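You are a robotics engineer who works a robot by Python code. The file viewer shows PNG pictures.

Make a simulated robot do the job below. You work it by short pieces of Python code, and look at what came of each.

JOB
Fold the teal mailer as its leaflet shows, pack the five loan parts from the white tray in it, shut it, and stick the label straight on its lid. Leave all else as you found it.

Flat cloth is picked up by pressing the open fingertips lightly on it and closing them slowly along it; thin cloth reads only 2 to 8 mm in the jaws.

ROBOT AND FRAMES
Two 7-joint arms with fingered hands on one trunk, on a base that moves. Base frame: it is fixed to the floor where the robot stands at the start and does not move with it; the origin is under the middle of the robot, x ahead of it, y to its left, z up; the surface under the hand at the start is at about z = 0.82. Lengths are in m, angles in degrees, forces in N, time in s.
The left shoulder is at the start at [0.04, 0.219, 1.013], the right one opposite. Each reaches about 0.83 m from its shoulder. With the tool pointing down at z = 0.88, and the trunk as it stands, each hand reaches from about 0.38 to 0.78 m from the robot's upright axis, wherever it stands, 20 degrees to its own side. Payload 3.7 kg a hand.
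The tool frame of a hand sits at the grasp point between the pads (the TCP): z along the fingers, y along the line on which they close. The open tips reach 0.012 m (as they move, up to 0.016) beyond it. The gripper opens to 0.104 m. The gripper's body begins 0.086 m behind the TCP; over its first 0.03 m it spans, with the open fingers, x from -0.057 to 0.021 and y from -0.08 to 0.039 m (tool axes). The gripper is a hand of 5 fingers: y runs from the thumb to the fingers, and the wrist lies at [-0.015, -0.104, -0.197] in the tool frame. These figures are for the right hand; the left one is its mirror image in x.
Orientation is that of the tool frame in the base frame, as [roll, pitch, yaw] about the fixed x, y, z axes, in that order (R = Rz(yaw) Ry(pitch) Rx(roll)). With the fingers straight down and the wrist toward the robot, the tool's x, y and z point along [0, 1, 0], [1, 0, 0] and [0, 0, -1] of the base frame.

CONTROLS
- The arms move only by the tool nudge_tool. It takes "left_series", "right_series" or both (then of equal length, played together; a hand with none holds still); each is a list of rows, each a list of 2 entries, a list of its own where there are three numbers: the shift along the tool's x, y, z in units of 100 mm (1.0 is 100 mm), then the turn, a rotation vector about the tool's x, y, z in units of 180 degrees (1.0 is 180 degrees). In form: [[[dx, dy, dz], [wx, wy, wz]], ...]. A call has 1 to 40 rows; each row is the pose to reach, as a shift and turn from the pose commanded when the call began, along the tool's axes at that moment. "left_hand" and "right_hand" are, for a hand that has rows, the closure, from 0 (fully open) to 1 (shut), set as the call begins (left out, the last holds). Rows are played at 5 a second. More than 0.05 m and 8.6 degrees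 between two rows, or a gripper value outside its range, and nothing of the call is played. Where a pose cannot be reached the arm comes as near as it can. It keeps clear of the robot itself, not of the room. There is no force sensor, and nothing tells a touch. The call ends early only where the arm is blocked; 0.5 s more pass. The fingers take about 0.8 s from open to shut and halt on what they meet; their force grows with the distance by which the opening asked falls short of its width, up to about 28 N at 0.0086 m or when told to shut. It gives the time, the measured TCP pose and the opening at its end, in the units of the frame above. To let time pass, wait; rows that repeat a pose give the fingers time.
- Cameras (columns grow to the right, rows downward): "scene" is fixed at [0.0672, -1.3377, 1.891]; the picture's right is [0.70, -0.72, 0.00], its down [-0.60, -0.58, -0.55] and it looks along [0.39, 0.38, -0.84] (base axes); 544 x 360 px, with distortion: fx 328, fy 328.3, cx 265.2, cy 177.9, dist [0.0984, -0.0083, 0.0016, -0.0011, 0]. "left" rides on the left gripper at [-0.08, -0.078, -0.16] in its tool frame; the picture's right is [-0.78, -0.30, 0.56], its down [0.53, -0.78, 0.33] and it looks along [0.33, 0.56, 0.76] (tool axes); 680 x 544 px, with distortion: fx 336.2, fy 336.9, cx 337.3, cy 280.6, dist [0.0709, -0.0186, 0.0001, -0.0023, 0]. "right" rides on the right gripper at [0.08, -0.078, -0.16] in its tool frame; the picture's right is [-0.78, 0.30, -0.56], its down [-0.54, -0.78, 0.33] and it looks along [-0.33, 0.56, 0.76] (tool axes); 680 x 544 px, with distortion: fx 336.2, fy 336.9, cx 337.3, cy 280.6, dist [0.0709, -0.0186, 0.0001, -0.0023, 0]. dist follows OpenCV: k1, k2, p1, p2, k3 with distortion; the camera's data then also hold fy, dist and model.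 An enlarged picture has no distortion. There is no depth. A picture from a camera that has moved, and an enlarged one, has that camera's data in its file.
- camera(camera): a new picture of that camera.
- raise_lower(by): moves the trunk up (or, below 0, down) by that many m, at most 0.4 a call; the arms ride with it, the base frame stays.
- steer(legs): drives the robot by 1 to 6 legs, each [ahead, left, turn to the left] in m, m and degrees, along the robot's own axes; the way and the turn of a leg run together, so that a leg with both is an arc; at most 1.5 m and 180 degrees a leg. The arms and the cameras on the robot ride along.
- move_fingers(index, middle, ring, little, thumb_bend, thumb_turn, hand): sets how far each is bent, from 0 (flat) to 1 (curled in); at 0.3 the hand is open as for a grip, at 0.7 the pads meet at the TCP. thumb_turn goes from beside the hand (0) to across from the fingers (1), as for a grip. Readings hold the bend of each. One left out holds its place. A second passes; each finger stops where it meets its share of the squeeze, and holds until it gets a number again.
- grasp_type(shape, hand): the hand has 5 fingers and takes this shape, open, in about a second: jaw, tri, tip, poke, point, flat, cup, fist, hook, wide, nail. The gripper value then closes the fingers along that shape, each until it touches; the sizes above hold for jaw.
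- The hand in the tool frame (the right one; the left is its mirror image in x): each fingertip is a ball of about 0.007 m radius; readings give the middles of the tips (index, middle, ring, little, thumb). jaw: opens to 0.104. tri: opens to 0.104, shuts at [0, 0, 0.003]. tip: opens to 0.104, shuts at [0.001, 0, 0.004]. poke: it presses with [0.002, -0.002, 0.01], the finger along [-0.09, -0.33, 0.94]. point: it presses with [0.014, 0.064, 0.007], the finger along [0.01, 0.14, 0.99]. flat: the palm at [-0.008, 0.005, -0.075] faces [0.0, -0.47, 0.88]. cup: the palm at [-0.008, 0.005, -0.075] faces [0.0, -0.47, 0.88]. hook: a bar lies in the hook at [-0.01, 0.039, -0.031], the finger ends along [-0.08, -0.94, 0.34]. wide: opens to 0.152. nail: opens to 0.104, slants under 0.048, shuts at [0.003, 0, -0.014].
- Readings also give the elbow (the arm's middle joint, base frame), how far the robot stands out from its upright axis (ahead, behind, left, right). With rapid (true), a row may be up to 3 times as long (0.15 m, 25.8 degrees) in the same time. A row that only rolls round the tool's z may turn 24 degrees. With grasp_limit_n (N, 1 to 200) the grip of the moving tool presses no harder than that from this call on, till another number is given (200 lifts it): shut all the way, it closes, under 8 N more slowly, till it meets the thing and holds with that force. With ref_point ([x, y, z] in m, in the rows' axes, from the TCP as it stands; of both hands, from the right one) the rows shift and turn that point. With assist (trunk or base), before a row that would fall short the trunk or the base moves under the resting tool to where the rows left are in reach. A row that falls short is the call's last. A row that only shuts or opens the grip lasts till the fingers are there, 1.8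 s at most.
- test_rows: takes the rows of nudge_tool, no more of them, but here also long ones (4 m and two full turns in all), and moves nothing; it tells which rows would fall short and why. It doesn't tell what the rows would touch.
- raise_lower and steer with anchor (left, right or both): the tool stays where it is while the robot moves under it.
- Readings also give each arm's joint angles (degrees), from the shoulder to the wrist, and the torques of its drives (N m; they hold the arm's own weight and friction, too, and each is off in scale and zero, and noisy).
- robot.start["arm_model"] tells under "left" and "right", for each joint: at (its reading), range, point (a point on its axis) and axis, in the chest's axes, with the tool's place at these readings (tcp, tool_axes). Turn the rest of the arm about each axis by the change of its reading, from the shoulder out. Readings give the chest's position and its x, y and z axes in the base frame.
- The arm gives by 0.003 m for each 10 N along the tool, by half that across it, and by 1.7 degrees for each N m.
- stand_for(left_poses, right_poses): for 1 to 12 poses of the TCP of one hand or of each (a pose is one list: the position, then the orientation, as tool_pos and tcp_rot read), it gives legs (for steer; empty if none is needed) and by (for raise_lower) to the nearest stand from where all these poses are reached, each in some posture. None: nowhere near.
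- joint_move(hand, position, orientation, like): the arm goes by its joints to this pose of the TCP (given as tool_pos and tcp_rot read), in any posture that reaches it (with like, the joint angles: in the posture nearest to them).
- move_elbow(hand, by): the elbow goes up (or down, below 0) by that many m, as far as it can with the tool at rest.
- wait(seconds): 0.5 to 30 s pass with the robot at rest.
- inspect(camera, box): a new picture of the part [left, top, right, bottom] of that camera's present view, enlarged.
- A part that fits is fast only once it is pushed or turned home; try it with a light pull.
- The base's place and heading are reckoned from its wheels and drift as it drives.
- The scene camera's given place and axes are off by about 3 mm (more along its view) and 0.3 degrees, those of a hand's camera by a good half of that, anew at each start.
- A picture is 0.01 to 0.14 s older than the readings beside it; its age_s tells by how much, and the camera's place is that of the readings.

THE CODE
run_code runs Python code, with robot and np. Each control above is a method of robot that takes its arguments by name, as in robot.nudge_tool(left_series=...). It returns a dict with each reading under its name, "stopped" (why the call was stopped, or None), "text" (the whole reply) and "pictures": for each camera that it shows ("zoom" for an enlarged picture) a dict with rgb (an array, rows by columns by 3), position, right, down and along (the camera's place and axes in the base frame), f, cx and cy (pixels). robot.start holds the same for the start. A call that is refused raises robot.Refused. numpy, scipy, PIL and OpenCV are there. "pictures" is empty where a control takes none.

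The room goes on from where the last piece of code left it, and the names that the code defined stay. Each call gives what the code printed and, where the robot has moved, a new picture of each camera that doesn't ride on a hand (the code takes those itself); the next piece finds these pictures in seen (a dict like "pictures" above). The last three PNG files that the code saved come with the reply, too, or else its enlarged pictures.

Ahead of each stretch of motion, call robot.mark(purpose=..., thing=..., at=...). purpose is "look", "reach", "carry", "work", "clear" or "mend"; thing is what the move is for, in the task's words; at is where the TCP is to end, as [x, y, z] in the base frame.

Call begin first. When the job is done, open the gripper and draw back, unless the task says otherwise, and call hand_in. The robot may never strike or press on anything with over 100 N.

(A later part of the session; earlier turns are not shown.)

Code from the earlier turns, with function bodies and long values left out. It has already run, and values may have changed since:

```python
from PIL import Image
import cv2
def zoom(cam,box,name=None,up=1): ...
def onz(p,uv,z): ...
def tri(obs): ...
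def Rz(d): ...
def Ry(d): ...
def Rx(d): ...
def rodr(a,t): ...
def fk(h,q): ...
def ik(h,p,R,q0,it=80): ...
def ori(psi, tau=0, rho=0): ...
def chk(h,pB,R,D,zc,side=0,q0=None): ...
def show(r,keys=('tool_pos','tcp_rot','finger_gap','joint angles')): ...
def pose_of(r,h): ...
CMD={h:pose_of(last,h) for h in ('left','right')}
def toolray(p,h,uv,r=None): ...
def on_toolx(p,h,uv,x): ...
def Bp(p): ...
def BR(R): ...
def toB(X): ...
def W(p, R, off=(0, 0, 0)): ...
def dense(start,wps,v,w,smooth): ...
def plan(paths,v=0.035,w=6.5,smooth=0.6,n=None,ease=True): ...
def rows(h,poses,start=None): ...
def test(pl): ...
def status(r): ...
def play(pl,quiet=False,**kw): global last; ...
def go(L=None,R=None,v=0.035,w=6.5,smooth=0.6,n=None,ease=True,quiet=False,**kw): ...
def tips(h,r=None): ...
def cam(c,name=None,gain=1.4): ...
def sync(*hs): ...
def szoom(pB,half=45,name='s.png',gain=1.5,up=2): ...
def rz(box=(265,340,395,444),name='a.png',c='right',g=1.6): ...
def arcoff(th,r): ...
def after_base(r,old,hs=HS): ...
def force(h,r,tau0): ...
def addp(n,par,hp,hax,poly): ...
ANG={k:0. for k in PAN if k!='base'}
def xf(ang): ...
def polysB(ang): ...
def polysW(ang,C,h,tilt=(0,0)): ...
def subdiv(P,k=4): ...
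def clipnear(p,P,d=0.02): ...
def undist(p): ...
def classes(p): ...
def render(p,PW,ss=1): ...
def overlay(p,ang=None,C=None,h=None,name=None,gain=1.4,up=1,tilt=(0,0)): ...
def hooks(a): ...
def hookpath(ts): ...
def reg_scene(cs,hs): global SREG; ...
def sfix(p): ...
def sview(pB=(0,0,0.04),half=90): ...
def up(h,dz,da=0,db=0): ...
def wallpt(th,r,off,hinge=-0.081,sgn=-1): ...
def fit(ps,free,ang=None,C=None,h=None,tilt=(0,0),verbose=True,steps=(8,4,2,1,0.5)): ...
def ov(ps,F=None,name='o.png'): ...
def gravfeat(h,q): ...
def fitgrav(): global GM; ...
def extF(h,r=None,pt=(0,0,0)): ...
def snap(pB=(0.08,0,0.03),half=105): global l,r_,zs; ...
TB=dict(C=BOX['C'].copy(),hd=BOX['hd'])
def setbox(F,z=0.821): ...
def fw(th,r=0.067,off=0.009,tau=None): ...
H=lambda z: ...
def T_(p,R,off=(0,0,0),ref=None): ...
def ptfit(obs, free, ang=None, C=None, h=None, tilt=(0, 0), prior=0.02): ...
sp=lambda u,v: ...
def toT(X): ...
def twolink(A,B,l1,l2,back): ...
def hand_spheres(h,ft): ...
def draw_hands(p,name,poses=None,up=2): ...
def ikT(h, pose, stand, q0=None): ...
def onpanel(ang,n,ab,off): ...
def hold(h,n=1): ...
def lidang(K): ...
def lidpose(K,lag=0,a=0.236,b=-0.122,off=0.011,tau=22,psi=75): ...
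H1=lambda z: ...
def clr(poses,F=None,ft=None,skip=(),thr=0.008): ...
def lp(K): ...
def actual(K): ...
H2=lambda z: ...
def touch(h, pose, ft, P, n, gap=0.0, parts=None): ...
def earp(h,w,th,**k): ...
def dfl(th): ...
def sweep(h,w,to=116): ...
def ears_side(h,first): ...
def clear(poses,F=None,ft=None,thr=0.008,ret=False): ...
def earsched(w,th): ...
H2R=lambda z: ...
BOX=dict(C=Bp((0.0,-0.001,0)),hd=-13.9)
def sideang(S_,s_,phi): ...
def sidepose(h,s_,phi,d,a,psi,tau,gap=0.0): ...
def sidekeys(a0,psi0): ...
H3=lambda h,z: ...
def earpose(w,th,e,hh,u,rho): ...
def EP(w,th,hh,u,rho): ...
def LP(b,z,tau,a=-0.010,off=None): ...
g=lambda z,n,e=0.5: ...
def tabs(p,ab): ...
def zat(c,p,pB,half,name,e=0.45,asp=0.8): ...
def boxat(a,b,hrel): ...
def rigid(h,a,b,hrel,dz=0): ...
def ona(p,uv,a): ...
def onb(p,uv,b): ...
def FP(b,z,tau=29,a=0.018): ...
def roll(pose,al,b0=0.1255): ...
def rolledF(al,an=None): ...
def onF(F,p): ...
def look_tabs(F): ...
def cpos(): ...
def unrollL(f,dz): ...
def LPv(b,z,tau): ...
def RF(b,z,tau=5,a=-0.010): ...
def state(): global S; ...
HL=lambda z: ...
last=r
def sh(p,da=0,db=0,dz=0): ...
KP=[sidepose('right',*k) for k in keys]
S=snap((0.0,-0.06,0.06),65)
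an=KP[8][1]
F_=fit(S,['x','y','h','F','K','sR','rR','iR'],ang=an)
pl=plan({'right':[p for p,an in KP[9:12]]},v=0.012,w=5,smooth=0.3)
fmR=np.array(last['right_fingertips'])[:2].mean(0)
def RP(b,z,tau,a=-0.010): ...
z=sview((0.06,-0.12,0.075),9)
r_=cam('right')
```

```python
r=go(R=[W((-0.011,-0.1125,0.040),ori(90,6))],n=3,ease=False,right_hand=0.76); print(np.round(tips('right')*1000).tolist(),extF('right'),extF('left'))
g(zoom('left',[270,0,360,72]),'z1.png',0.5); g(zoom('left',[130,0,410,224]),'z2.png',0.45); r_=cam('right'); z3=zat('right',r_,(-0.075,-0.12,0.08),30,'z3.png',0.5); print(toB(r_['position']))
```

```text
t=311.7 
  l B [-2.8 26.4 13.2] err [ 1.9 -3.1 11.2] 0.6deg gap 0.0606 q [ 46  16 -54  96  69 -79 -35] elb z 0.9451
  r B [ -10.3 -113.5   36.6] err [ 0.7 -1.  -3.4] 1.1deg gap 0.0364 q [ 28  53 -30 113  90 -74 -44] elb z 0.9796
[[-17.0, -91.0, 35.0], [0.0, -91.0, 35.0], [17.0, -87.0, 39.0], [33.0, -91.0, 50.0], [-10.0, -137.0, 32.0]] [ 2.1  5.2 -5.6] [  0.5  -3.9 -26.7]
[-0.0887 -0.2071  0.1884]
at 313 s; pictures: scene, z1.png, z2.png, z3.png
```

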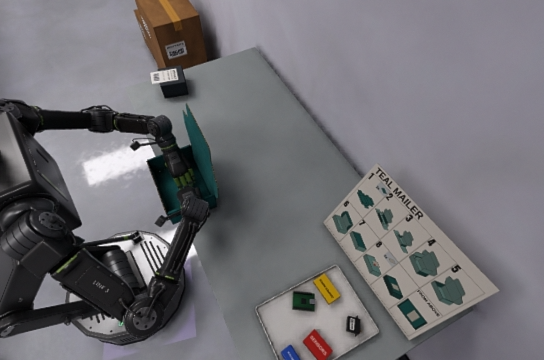

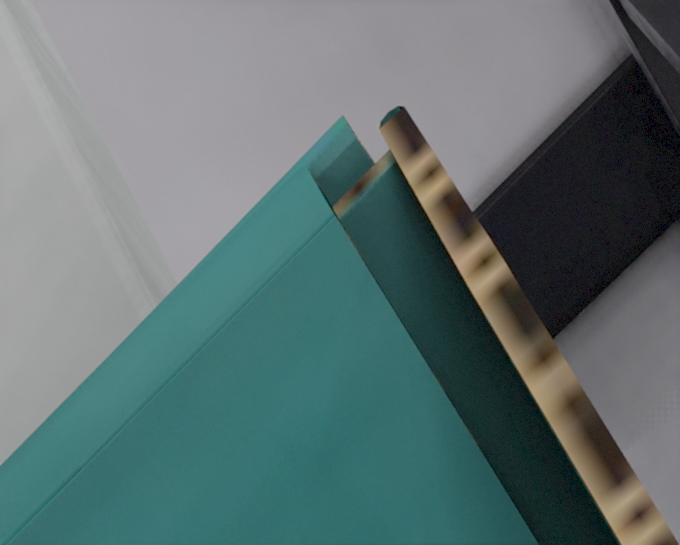

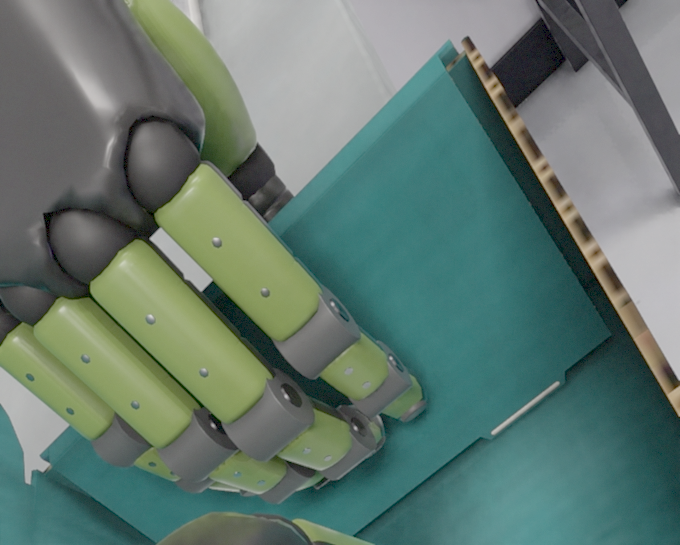

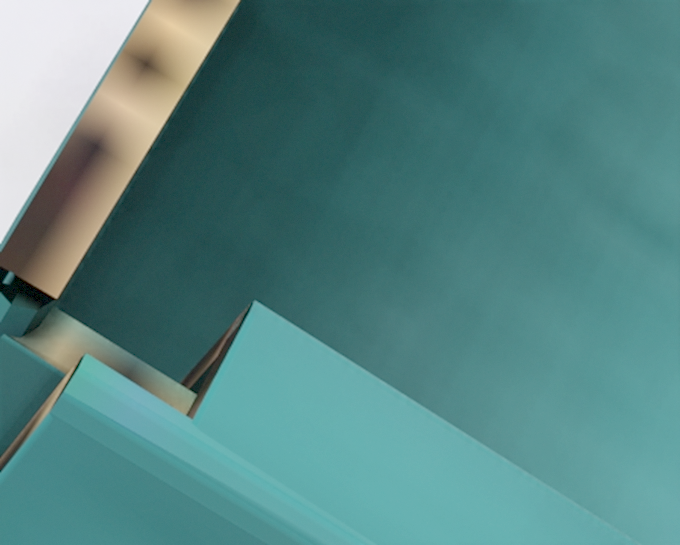

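```python
robot.mark(purpose='work',thing='right inner wall of the teal mailer, tabs into the slots',at=list(map(float,Bp((-0.011,-0.12,0.021)))))
r=go(R=[W((-0.011,-0.1205,0.0235),ori(90,3))],n=3,ease=False,right_hand=1.0); print(np.round(tips('right')*1000).tolist())
r=play({'right':hold('right',1)},right_hand=1.0); print(np.round(tips('right')*1000).tolist(),extF('right'),extF('left'))
l=cam('left'); g(zoom('left',[270,0,360,72]),'z1.png',0.5); g(zoom('left',[150,0,410,208]),'z2.png',0.45); z3=zat('left',l,(-0.043,-0.117,0.004),30,'z3.png',0.35)
```

```text
t=313.8 
  l B [-2.2 28.7 13.6] err [ 2.6 -0.9 11.6] 0.7deg gap 0.0605 q [ 46  16 -54  96  69 -78 -35] elb z 0.9451
  r B [  -8.7 -117.8   33.4] err [2.3 2.7 9.9] 0.7deg gap 0.0235 q [ 28  53 -31 113  88 -75 -44] elb z 0.9823
[[-15.0, -101.0, 32.0], [2.0, -101.0, 33.0], [19.0, -101.0, 35.0], [33.0, -101.0, 47.0], [-8.0, -133.0, 32.0]]
t=314.1 
  l B [-2.2 28.7 13.6] err [ 2.6 -0.9 11.6] 0.7deg gap 0.0605 q [ 46  16 -54  96  69 -78 -35] elb z 0.9431
  r B [  -8.6 -118.    33.4] err [2.4 2.5 9.9] 0.7deg gap 0.0232 q [ 28  53 -31 113  88 -75 -44] elb z 0.9833
[[-15.0, -101.0, 31.0], [2.0, -101.0, 33.0], [19.0, -101.0, 36.0], [33.0, -101.0, 47.0], [-8.0, -134.0, 32.0]] [  1.4   2.4 -33.2] [ -2.4  -2.8 -25.8]
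at 314 s; pictures: scene, z1.png, z2.png, z3.png
```

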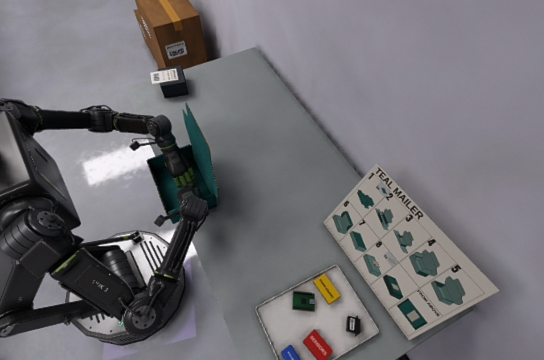

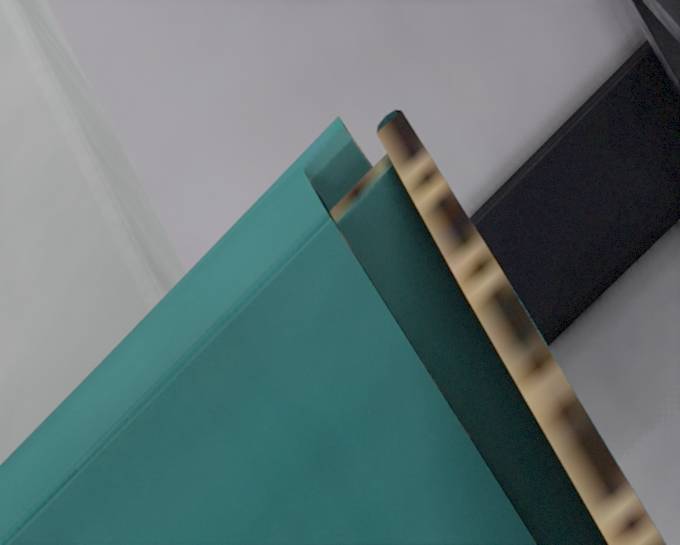

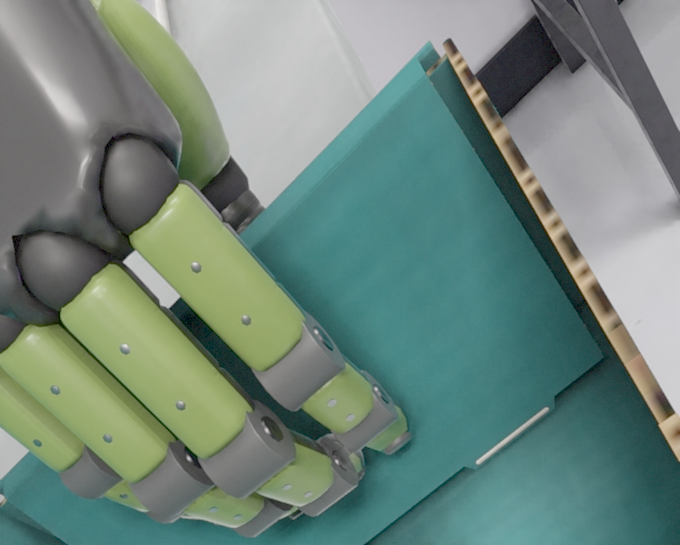

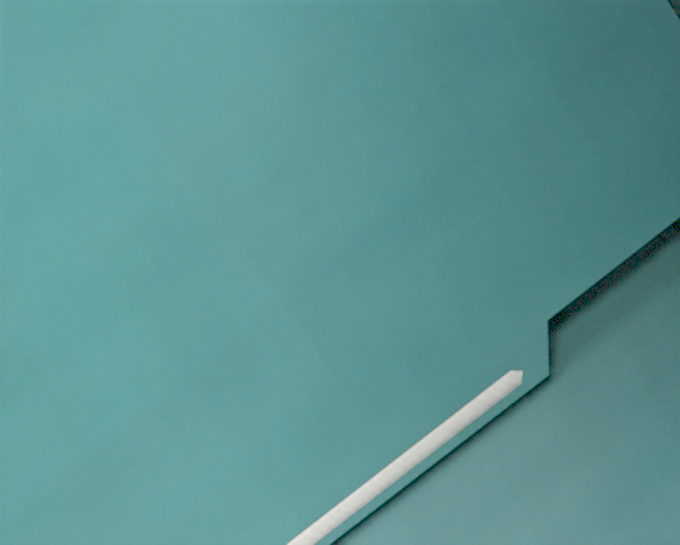

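```python
r=go(R=[W((-0.011,-0.1205,0.0365),ori(90,12))],n=3,ease=False); print(np.round(tips('right')*1000).tolist(),extF('right'),extF('left'))
def rlook():
    global l
    l=cam('left'); g(zoom('left',[270,0,360,72]),'z1.png',0.5); g(zoom('left',[150,0,410,208]),'z2.png',0.45); zat('left',l,(-0.043,-0.112,0.004),34,'z3.png',0.35)
rlook()
```

```text
t=315.1 
  l B [-2.1 27.7 13.4] err [ 2.6 -1.8 11.4] 0.7deg gap 0.0609 q [ 46  16 -54  96  69 -78 -35] elb z 0.9431
  r B [  -9.7 -121.1   31.9] err [ 1.3 -0.6 -4.6] 1.2deg gap 0.0222 q [ 22  55 -26 112  96 -70 -52] elb z 0.9802
[[-16.0, -104.0, 32.0], [1.0, -104.0, 32.0], [18.0, -103.0, 35.0], [32.0, -106.0, 47.0], [-10.0, -134.0, 30.0]] [ 0.1  3.9 -7.6] [  0.1  -4.5 -26.9]
at 318 s; pictures: scene, z1.png, z2.png, z3.png
```

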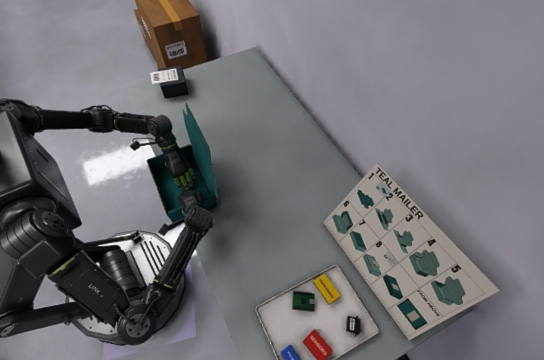

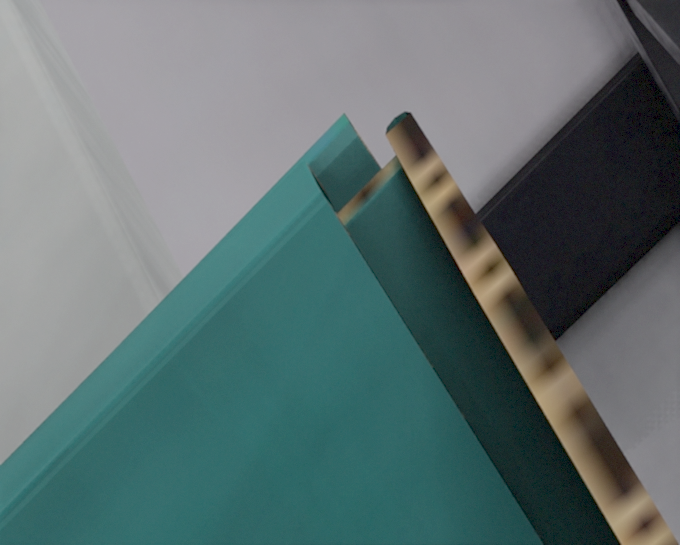

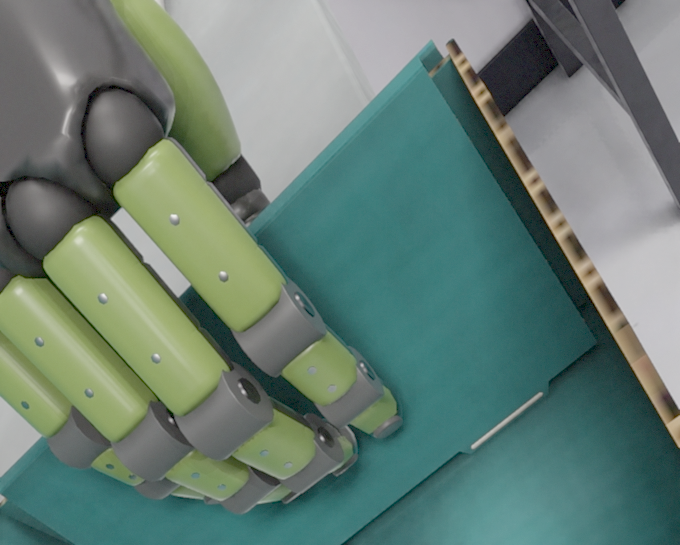

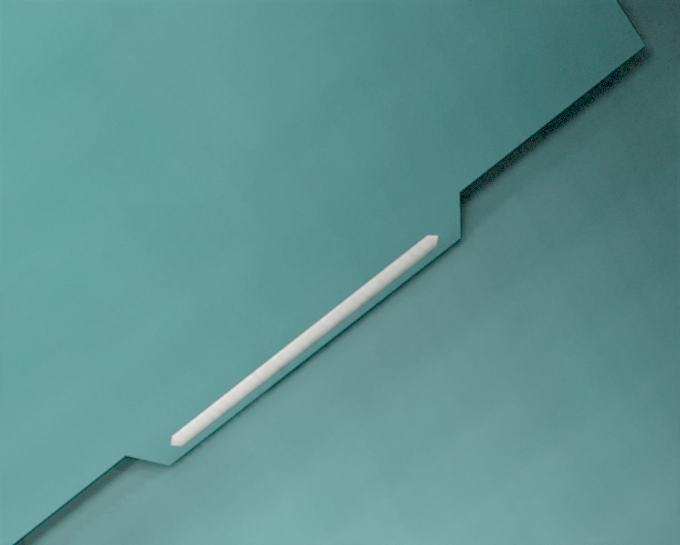

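```python
r=go(R=[W((-0.011,-0.122,0.042),ori(90,22))],n=3,ease=False); print(np.round(tips('right')*1000).tolist(),extF('right'),extF('left')); rlook()
```

```text
t=318.6 
  l B [-2.  27.7 13.4] err [ 2.7 -1.9 11.4] 0.7deg gap 0.0608 q [ 46  17 -54  96  70 -78 -35] elb z 0.9457
  r B [  -9.2 -124.4   33.5] err [ 1.8 -2.4 -8.5] 1.7deg gap 0.0185 q [ 16  54 -21 108 106 -67 -62] elb z 0.9703
[[-16.0, -114.0, 36.0], [2.0, -112.0, 36.0], [18.0, -111.0, 39.0], [33.0, -114.0, 49.0], [-9.0, -134.0, 30.0]] [ 1.6 10.   2.8] [ -0.4  -4.1 -27.1]
at 319 s; pictures: scene, z1.png, z2.png, z3.png
```

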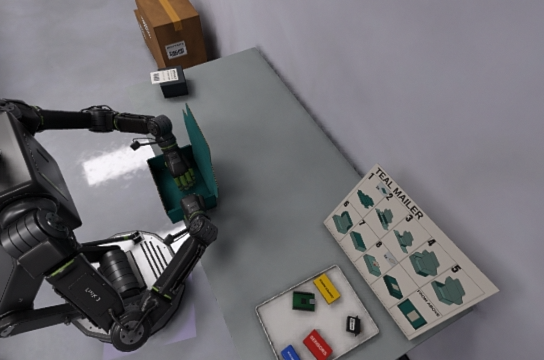

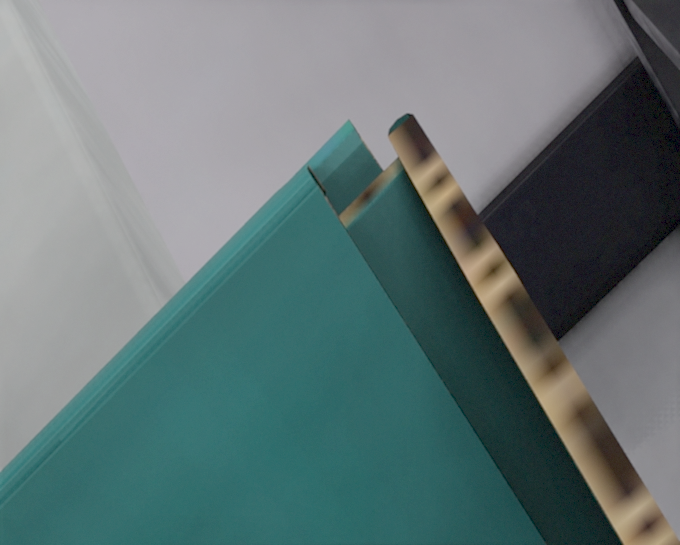

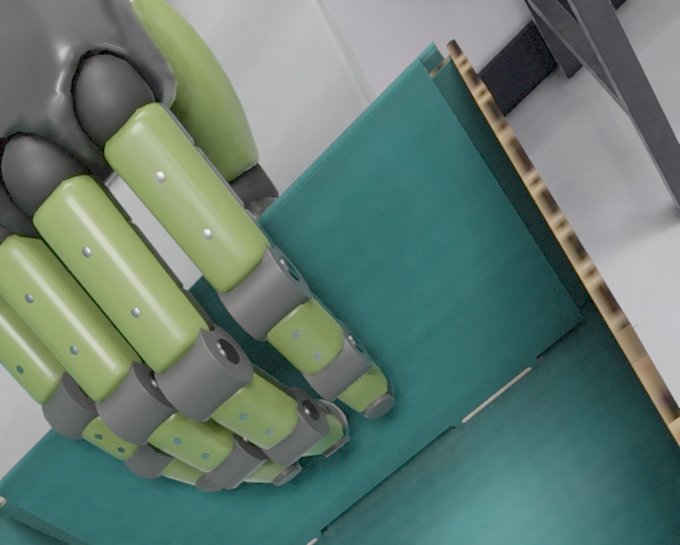

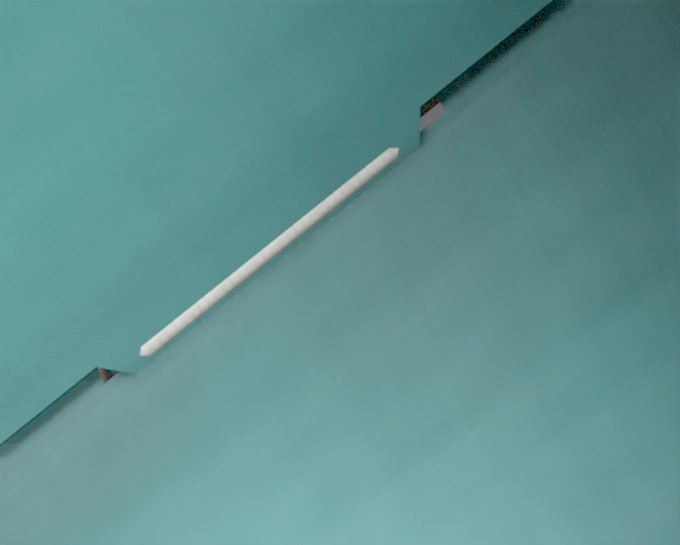

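```python
r=go(R=[W((-0.011,-0.1235,0.032),ori(90,3))],n=4,ease=False); print(np.round(tips('right')*1000).tolist(),extF('right'),extF('left')); rlook()
```

```text
t=319.8 
  l B [-2.4 28.6 12.8] err [ 2.3 -1.  10.8] 0.7deg gap 0.0605 q [ 46  17 -54  96  69 -78 -35] elb z 0.9457
  r B [  -8.1 -124.    31.9] err [ 2.9 -0.5 -0.1] 0.6deg gap 0.0145 q [ 28  54 -31 113  89 -75 -44] elb z 0.9848
[[-14.0, -114.0, 30.0], [2.0, -112.0, 32.0], [19.0, -111.0, 33.0], [34.0, -113.0, 45.0], [-9.0, -134.0, 31.0]] [  0.4   6.3 -14.7] [ -0.4  -4.3 -27.3]
at 320 s; pictures: scene, z1.png, z2.png, z3.png
```

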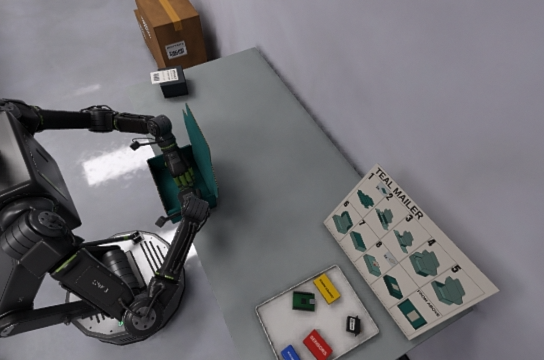

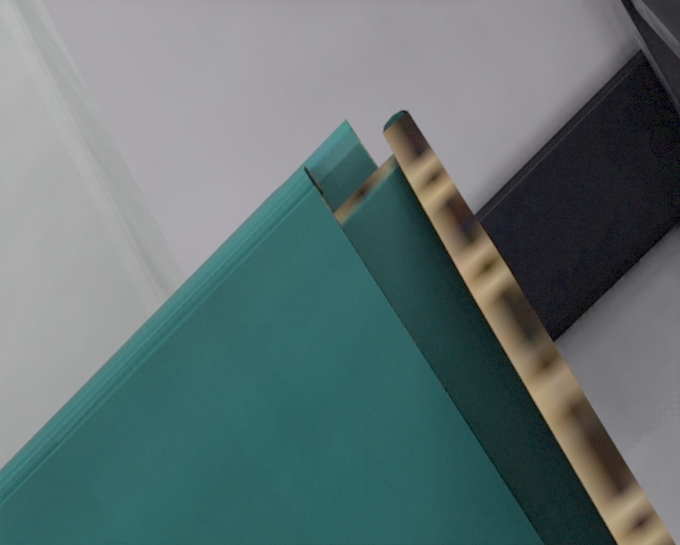

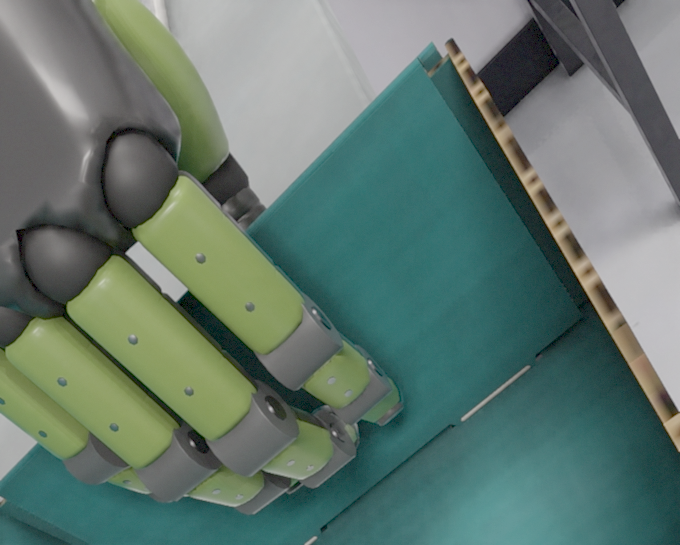

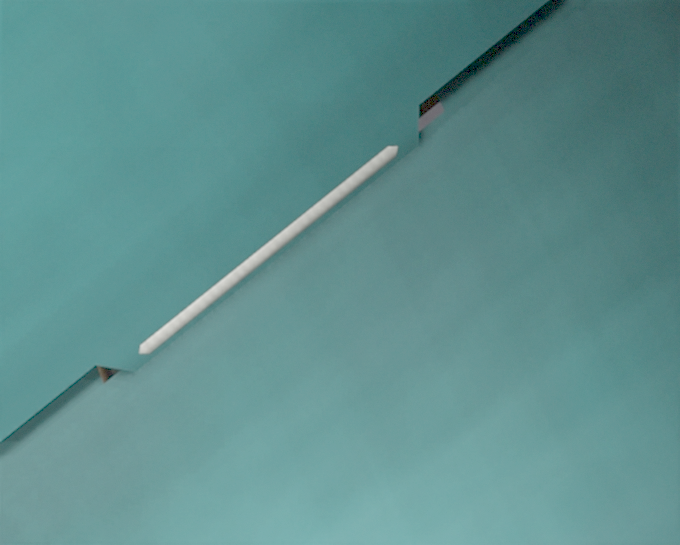

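```python
r=play({'right':[up('right',0.003)]},right_hand=0.78); print(np.round(tips('right')*1000).tolist(),extF('right'))
r=go(R=[W((-0.011,-0.1225,0.0185),ori(90,2))],n=3,ease=False); print(np.round(tips('right')*1000).tolist(),extF('right'))
r=play({'right':hold('right',1)},right_hand=1.0); print(np.round(tips('right')*1000).tolist(),extF('right'),extF('left')); rlook()
```

```text
t=321.1 
  l B [-2.2 28.4 12.8] err [ 2.5 -1.1 10.8] 0.7deg gap 0.0605 q [ 46  17 -54  96  69 -78 -35] elb z 0.9456
  r B [ -10.  -122.2   29.9] err [ 1.   1.3 -5.1] 0.8deg gap 0.0242 q [ 28  54 -32 114  89 -75 -44] elb z 0.9822
[[-16.0, -110.0, 28.0], [-1.0, -110.0, 29.0], [18.0, -108.0, 31.0], [33.0, -107.0, 43.0], [-9.0, -137.0, 29.0]] [-0.2  0.6 -0.1]
t=322.2 
  l B [-2.1 28.3 12.8] err [ 2.6 -1.2 10.8] 0.7deg gap 0.0608 q [ 46  17 -54  96  69 -78 -35] elb z 0.9456
  r B [  -9.8 -122.1   12.7] err [ 1.2  0.4 -5.8] 0.8deg gap 0.0242 q [ 27  53 -33 113  86 -74 -45] elb z 0.9801
[[-16.0, -110.0, 11.0], [-0.0, -109.0, 12.0], [18.0, -108.0, 13.0], [33.0, -107.0, 26.0], [-11.0, -135.0, 12.0]] [-0.7  2.6 -0.5]
t=323.9 
  l B [-2.1 28.6 12.8] err [ 2.6 -1.  10.8] 0.7deg gap 0.0608 q [ 46  17 -54  96  69 -78 -35] elb z 0.9456
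  r B [ -10.7 -120.9   13.6] err [ 0.3  1.6 -4.9] 1.0deg gap 0.0036 q [ 27  53 -33 112  87 -74 -45] elb z 0.98
[[-15.0, -116.0, 9.0], [0.0, -116.0, 11.0], [17.0, -114.0, 13.0], [32.0, -115.0, 25.0], [-10.0, -134.0, 11.0]] [ 0.8 -0.7 -1.1] [  0.4  -3.4 -27.1]
at 324 s; pictures: scene, z1.png, z2.png, z3.png
```

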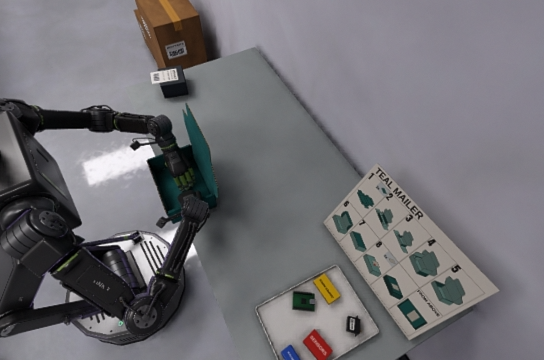

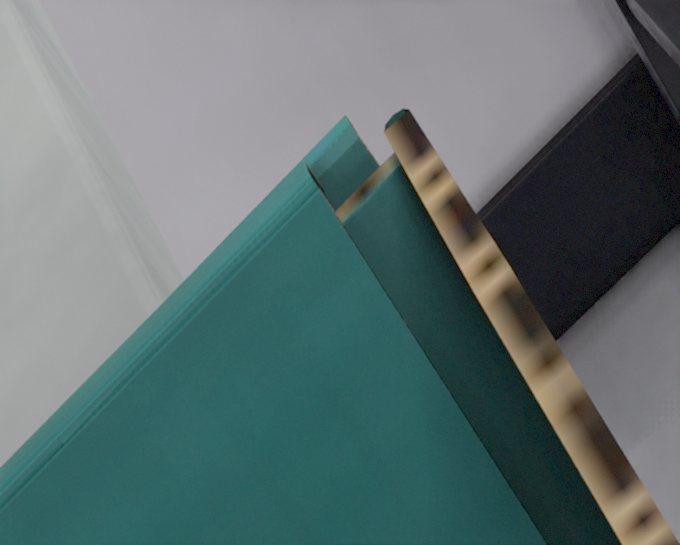

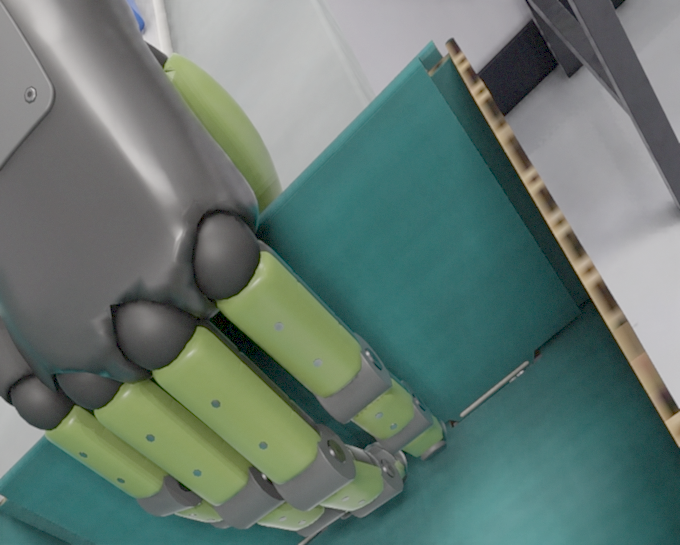

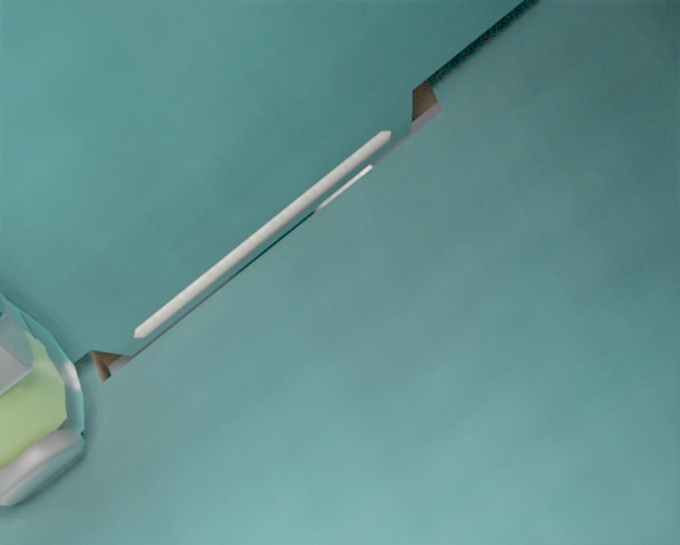

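```python
robot.mark(purpose='clear',thing='right wall of the teal mailer',at=list(map(float,CMD['right'][0])))
r=play({'right':hold('right',1)},right_hand=0.7); print(np.round(tips('right')*1000).tolist(),extF('right'),extF('left')); rlook()
```

```text
t=325.2 
  l B [-2.1 28.5 12.8] err [ 2.6 -1.  10.8] 0.7deg gap 0.0608 q [ 46  17 -54  96  69 -78 -35] elb z 0.9456
  r B [  -9.6 -121.7   13.4] err [ 1.4  0.8 -5.1] 0.8deg gap 0.0332 q [ 27  53 -33 113  86 -74 -45] elb z 0.9792
[[-15.0, -98.0, 10.0], [2.0, -98.0, 10.0], [17.0, -98.0, 13.0], [33.0, -96.0, 26.0], [-10.0, -146.0, 10.0]] [-0.5  0.1  0.3] [  0.1  -4.6 -28.6]
at 325 s; pictures: scene, z1.png, z2.png, z3.png
```

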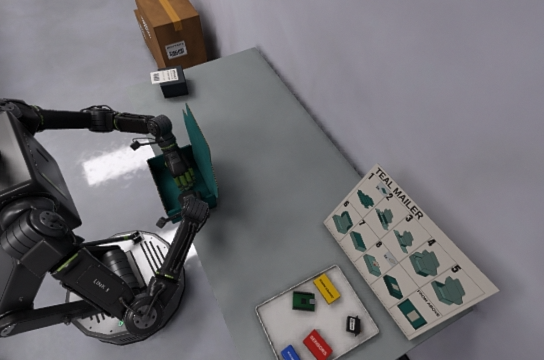

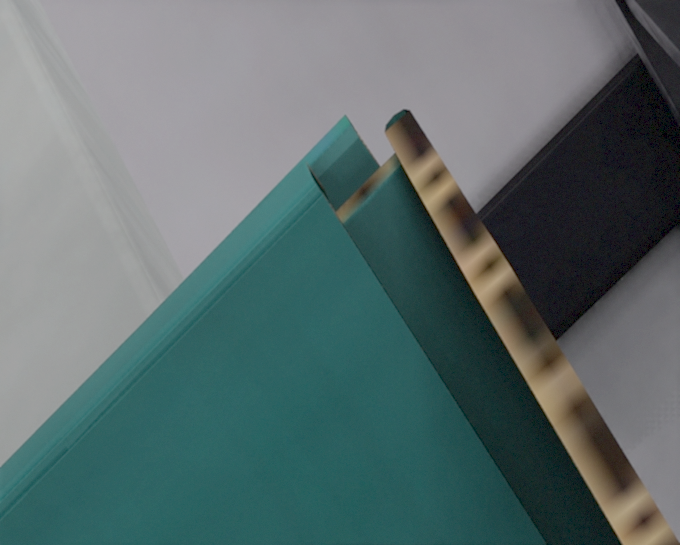

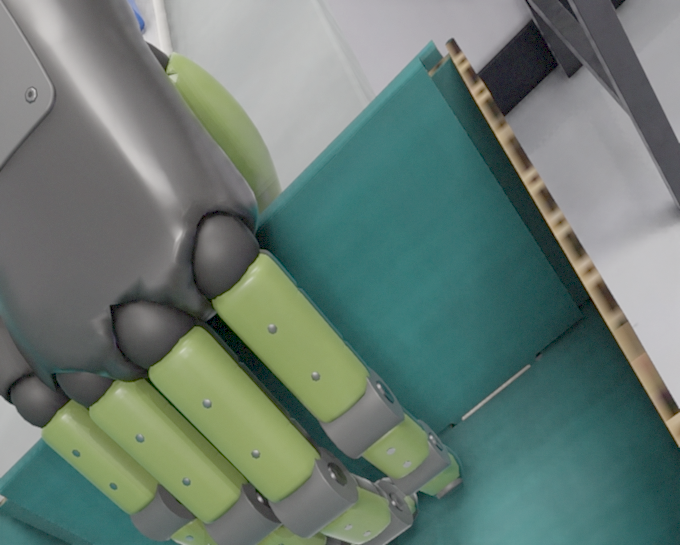

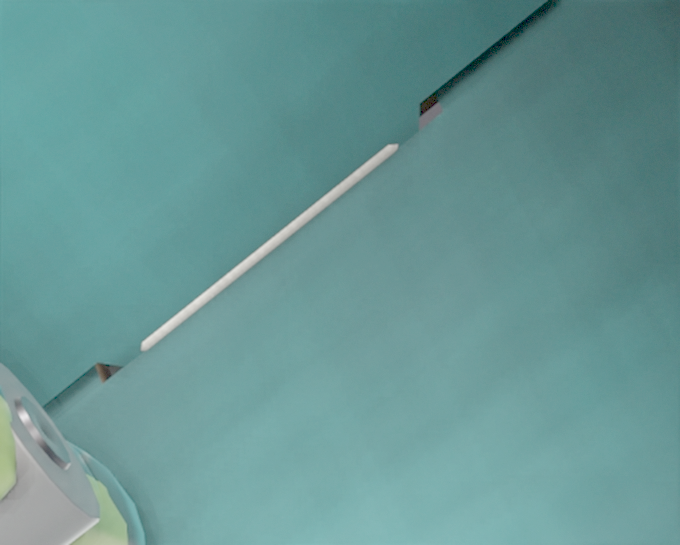

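```python
ANG.update(sR=90,rR=88,iR=92,eFR=90,eKR=90,F=87,K=87,lid=-1)
S=snap((0.0,0.0,0.05),80); F_=fit(S,['x','y','h','K','lid','F']); setbox(F_); print(np.round(toT(BOX['C']),4),BOX['hd']-TB['hd'])
zt=sfix(zoom('scene',[245,255,395,360])); 
im=cv2.resize(np.asarray(zt['rgb']).astype('uint8'),None,fx=2,fy=2,interpolation=cv2.INTER_CUBIC); Image.fromarray(im).save('z1.png'); print(im.shape)
ov(S,F_); print(last['stands out'])
```

```text
fit loss 2563/140230 C in B [ 2.9 -2.9  0. ] hd -19.75 tilt [0 0] {'K': 86.8, 'lid': -0.7, 'F': 87.1}
[-0.0127 -0.1398  0.    ] -2.6920290779892717
(716, 1088, 3)
[0.483, 0.354, 0.365, 0.545]
at 325 s; pictures: z1.png, o.png
```

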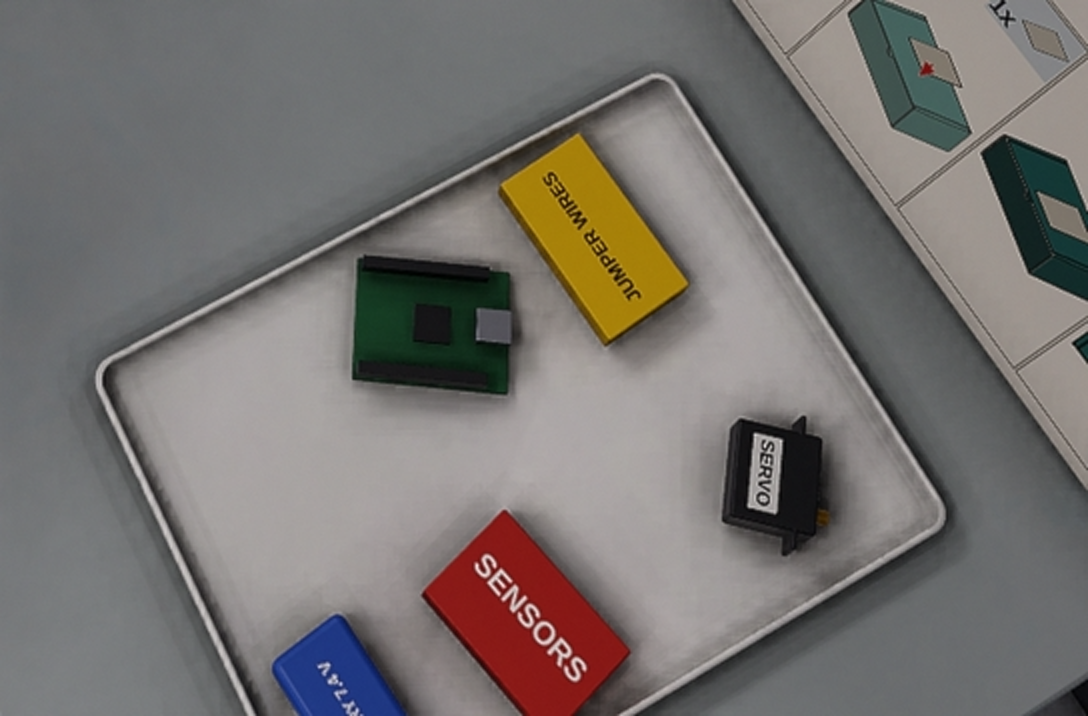

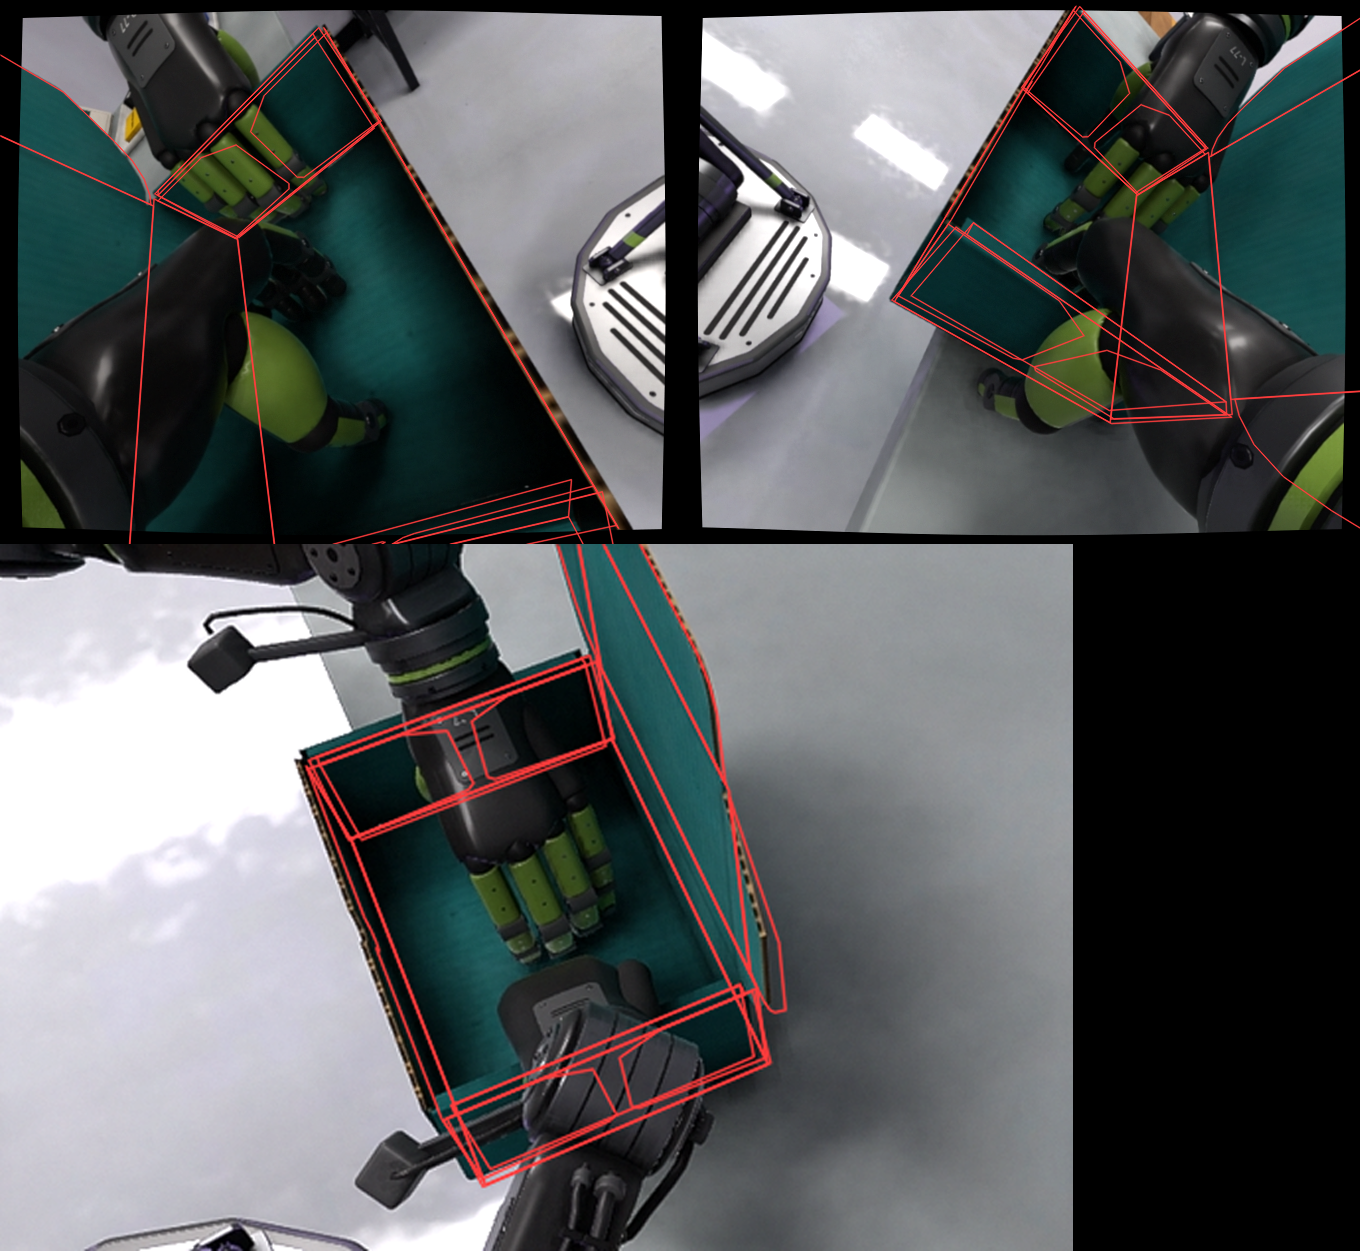

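```python
def onT(p,uv,z): return toT(onz(p,np.array(uv,float),0.821+z))
PT={'wires':([(579,133),(689,284),(606,343),(499,189)],0.025),'pcb':([(358,256),(510,272),(507,394),(352,379)],0.008),'servo':([(735,419),(822,432),(812,538),(722,522)],0.022),
'sensors':([(505,510),(630,652),(548,735),(422,592)],0.03),'battery':([(340,613),(405,715),(300,715),(270,665)],0.02),'tray':([(660,72),(948,520),(620,716),(245,716),(95,372)],0.025)}
for k,(uv,z) in PT.items():
    X=onT(zt,(np.array(uv)+0.5)/2-0.5,z)[:,:2]; d=np.roll(X,-1,0)-X
    print(k,np.round(X.mean(0)*1000),np.round(X*1000).astype(int).tolist(),'len',np.round(np.linalg.norm(d,axis=1)*1000),'hd',np.round(np.degrees(np.arctan2(d[:,1],d[:,0]))))
```

```text
wires [ 231. -707.] [[253, -666], [256, -745], [210, -747], [207, -669]] len [78. 46. 78. 46.] hd [ -87. -177.   92.    4.]
pcb [ 152. -701.] [[140, -660], [195, -699], [165, -742], [110, -703]] len [68. 52. 67. 53.] hd [ -35. -125.  145.   55.]
servo [ 241. -825.] [[241, -799], [270, -821], [240, -852], [211, -829]] len [37. 43. 37. 42.] hd [ -38. -134.  141.   46.]
sensors [ 118. -820.] [[134, -781], [148, -850], [103, -858], [87, -790]] len [70. 46. 69. 48.] hd [ -78. -170.  103.   11.]
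battery [  39. -797.] [[55, -780], [58, -824], [22, -803], [21, -782]] len [44. 42. 21. 35.] hd [-86. 151.  93.   4.]
tray [ 148. -769.] [[301, -661], [293, -874], [132, -866], [2, -793], [12, -649]] len [213. 161. 149. 144. 289.] hd [-92. 177. 151.  86.  -2.]
at 325 s; pictures: none, as the robot has not moved
```

```python
B0=dict(C=BOX['C'].copy(),hd=BOX['hd'])
boxat(0.035,-0.42,0)
for stn in ((-0.40,-0.43,1.15,0),(-0.385,-0.45,1.15,-4)):
    print(stn)
    for k,(a,b,ps,ta) in dict(wires=(0.231,-0.707,2,15),pcb=(0.152,-0.701,55,0),servo=(0.241,-0.825,46,15),servo2=(0.241,-0.825,-38,15),sensors=(0.118,-0.81,11,15),battery=(0.04,-0.815,4,0)).items():
        print('  ',k,ikT('right',T_((a,b,0.015),ori(ps,ta)),stn))
    for k,(a,b,ps,ta) in dict(rearL=(0.036,0.084,0,15),rearR=(0.036,-0.053,0,15),frontL=(-0.038,0.045,90,0),frontR=(-0.038,-0.035,90,0)).items():
        print('  ',k,ikT('right',W((a,b,0.015),ori(ps,ta)),stn), '|',ikT('right',W((a,b,0.13),ori(ps,ta)),stn)[:17])
    for k,(p,ps,rh) in dict(w0=((0.07,-0.13,0.19),118,-35),w90=((0.03,-0.114,0.19),90,-35),dn=((-0.036,-0.114,0.12),90,-60)).items():
        print('  ',k,ikT('right',W(p,ori(ps,0,rh)),stn))
BOX.update(B0)
```

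```text
(-0.4, -0.43, 1.15, 0)
   wires err 0.000 mg  58 q [ 36  36 -32  86  27 -54  26] elbz 0.95 wrist [ 0.48 -0.3   1.  ]
   pcb err 0.000 mg  49 q [ 50  47 -46  77  85 -66 -41] elbz 1.02 wrist [ 0.5  -0.37  1.03]
   servo err 0.000 mg  19 q [ 62  33 -16  21  80 -72 -82] elbz 1.04 wrist [ 0.55 -0.51  1.  ]
   servo2 err 0.000 mg  45 q [ 38  27 -20  76  -4 -70  51] elbz 0.94 wrist [ 0.51 -0.31  1.  ]
   sensors err 0.000 mg  43 q [ 11  62 -17 101  54 -39  10] elbz 1.01 wrist [ 0.37 -0.42  1.  ]
   battery err 0.000 mg  31 q [ 10  77 -23 113  54 -50  31] elbz 1.07 wrist [ 0.34 -0.41  1.03]
   rearL err 0.000 mg  19 q [ 35  -4 -62  97 -17 -92  61] elbz 0.90 wrist [0.32 0.08 1.  ] | err 0.000 mg  16 
   rearR err 0.000 mg  28 q [ 19  10 -42 116 -15 -86  42] elbz 0.86 wrist [ 0.32 -0.06  1.  ] | err 0.000 mg  20 
   frontL err 0.000 mg  45 q [ 59  22 -73  99  75 -63 -21] elbz 1.00 wrist [ 0.41 -0.05  1.03] | err 0.000 mg  40 
   frontR err 0.000 mg  38 q [ 56  35 -68 106  81 -64 -29] elbz 1.00 wrist [ 0.41 -0.13  1.03] | err 0.000 mg  34 
   w0 err 0.000 mg  42 q [ 65  45 -49  98 104 -73 -84] elbz 1.07 wrist [ 0.46 -0.26  1.18]
   w90 err 0.000 mg  21 q [ 69  52 -58 123  75 -61 -34] elbz 1.09 wrist [ 0.36 -0.21  1.18]
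   dn err 0.018 mg   0 q [ 17  52 -38 144  24 -51 -38] elbz 0.96 wrist [ 0.24 -0.21  1.05]
(-0.385, -0.45, 1.15, -4)
   wires err 0.000 mg  55 q [ 39  32 -36  87  24 -56  28] elbz 0.95 wrist [ 0.48 -0.24  1.  ]
   pcb err 0.000 mg  50 q [ 53  43 -51  79  83 -65 -37] elbz 1.01 wrist [ 0.51 -0.31  1.03]
   servo err 0.000 mg  31 q [ 58  30 -21  33  83 -70 -75] elbz 1.02 wrist [ 0.56 -0.46  1.  ]
   servo2 err 0.000 mg  42 q [ 39  23 -25  77  -6 -73  52] elbz 0.93 wrist [ 0.52 -0.26  1.  ]
   sensors err 0.000 mg  41 q [ 16  56 -22 103  49 -44  12] elbz 0.98 wrist [ 0.38 -0.38  1.  ]
   battery err 0.000 mg  29 q [ 19  70 -31 115  50 -56  32] elbz 1.05 wrist [ 0.35 -0.36  1.03]
   rearL err 0.000 mg  15 q [ 39  -8 -70  93 -14 -93  66] elbz 0.91 wrist [0.3  0.12 1.  ] | err 0.000 mg  17 
   rearR err 0.000 mg  28 q [ 22   6 -49 114 -17 -87  45] elbz 0.86 wrist [ 0.31 -0.02  1.  ] | err 0.000 mg  19 
   frontL err 0.000 mg  38 q [ 60  15 -76  97  74 -63 -20] elbz 1.00 wrist [ 0.4  -0.    1.03] | err 0.000 mg  39 
   frontR err 0.000 mg  40 q [ 58  28 -72 104  79 -64 -27] elbz 1.00 wrist [ 0.4  -0.08  1.03] | err 0.000 mg  35 
   w0 err 0.000 mg  43 q [ 68  39 -53  99 102 -72 -82] elbz 1.07 wrist [ 0.47 -0.21  1.18]
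   w90 err 0.000 mg  21 q [ 73  45 -63 123  72 -62 -30] elbz 1.09 wrist [ 0.36 -0.16  1.18]
   dn err 0.013 mg   0 q [ 23  44 -47 144  21 -56 -39] elbz 0.94 wrist [ 0.24 -0.17  1.05]
at 325 s; pictures: none, as the robot has not moved
```

```python
import inspect as _i
pS=cam('scene','s.png'); pL=cam('left','l.png'); pR=cam('right','r.png')
```

```text
at 325 s; pictures: s.png, l.png, r.png
```

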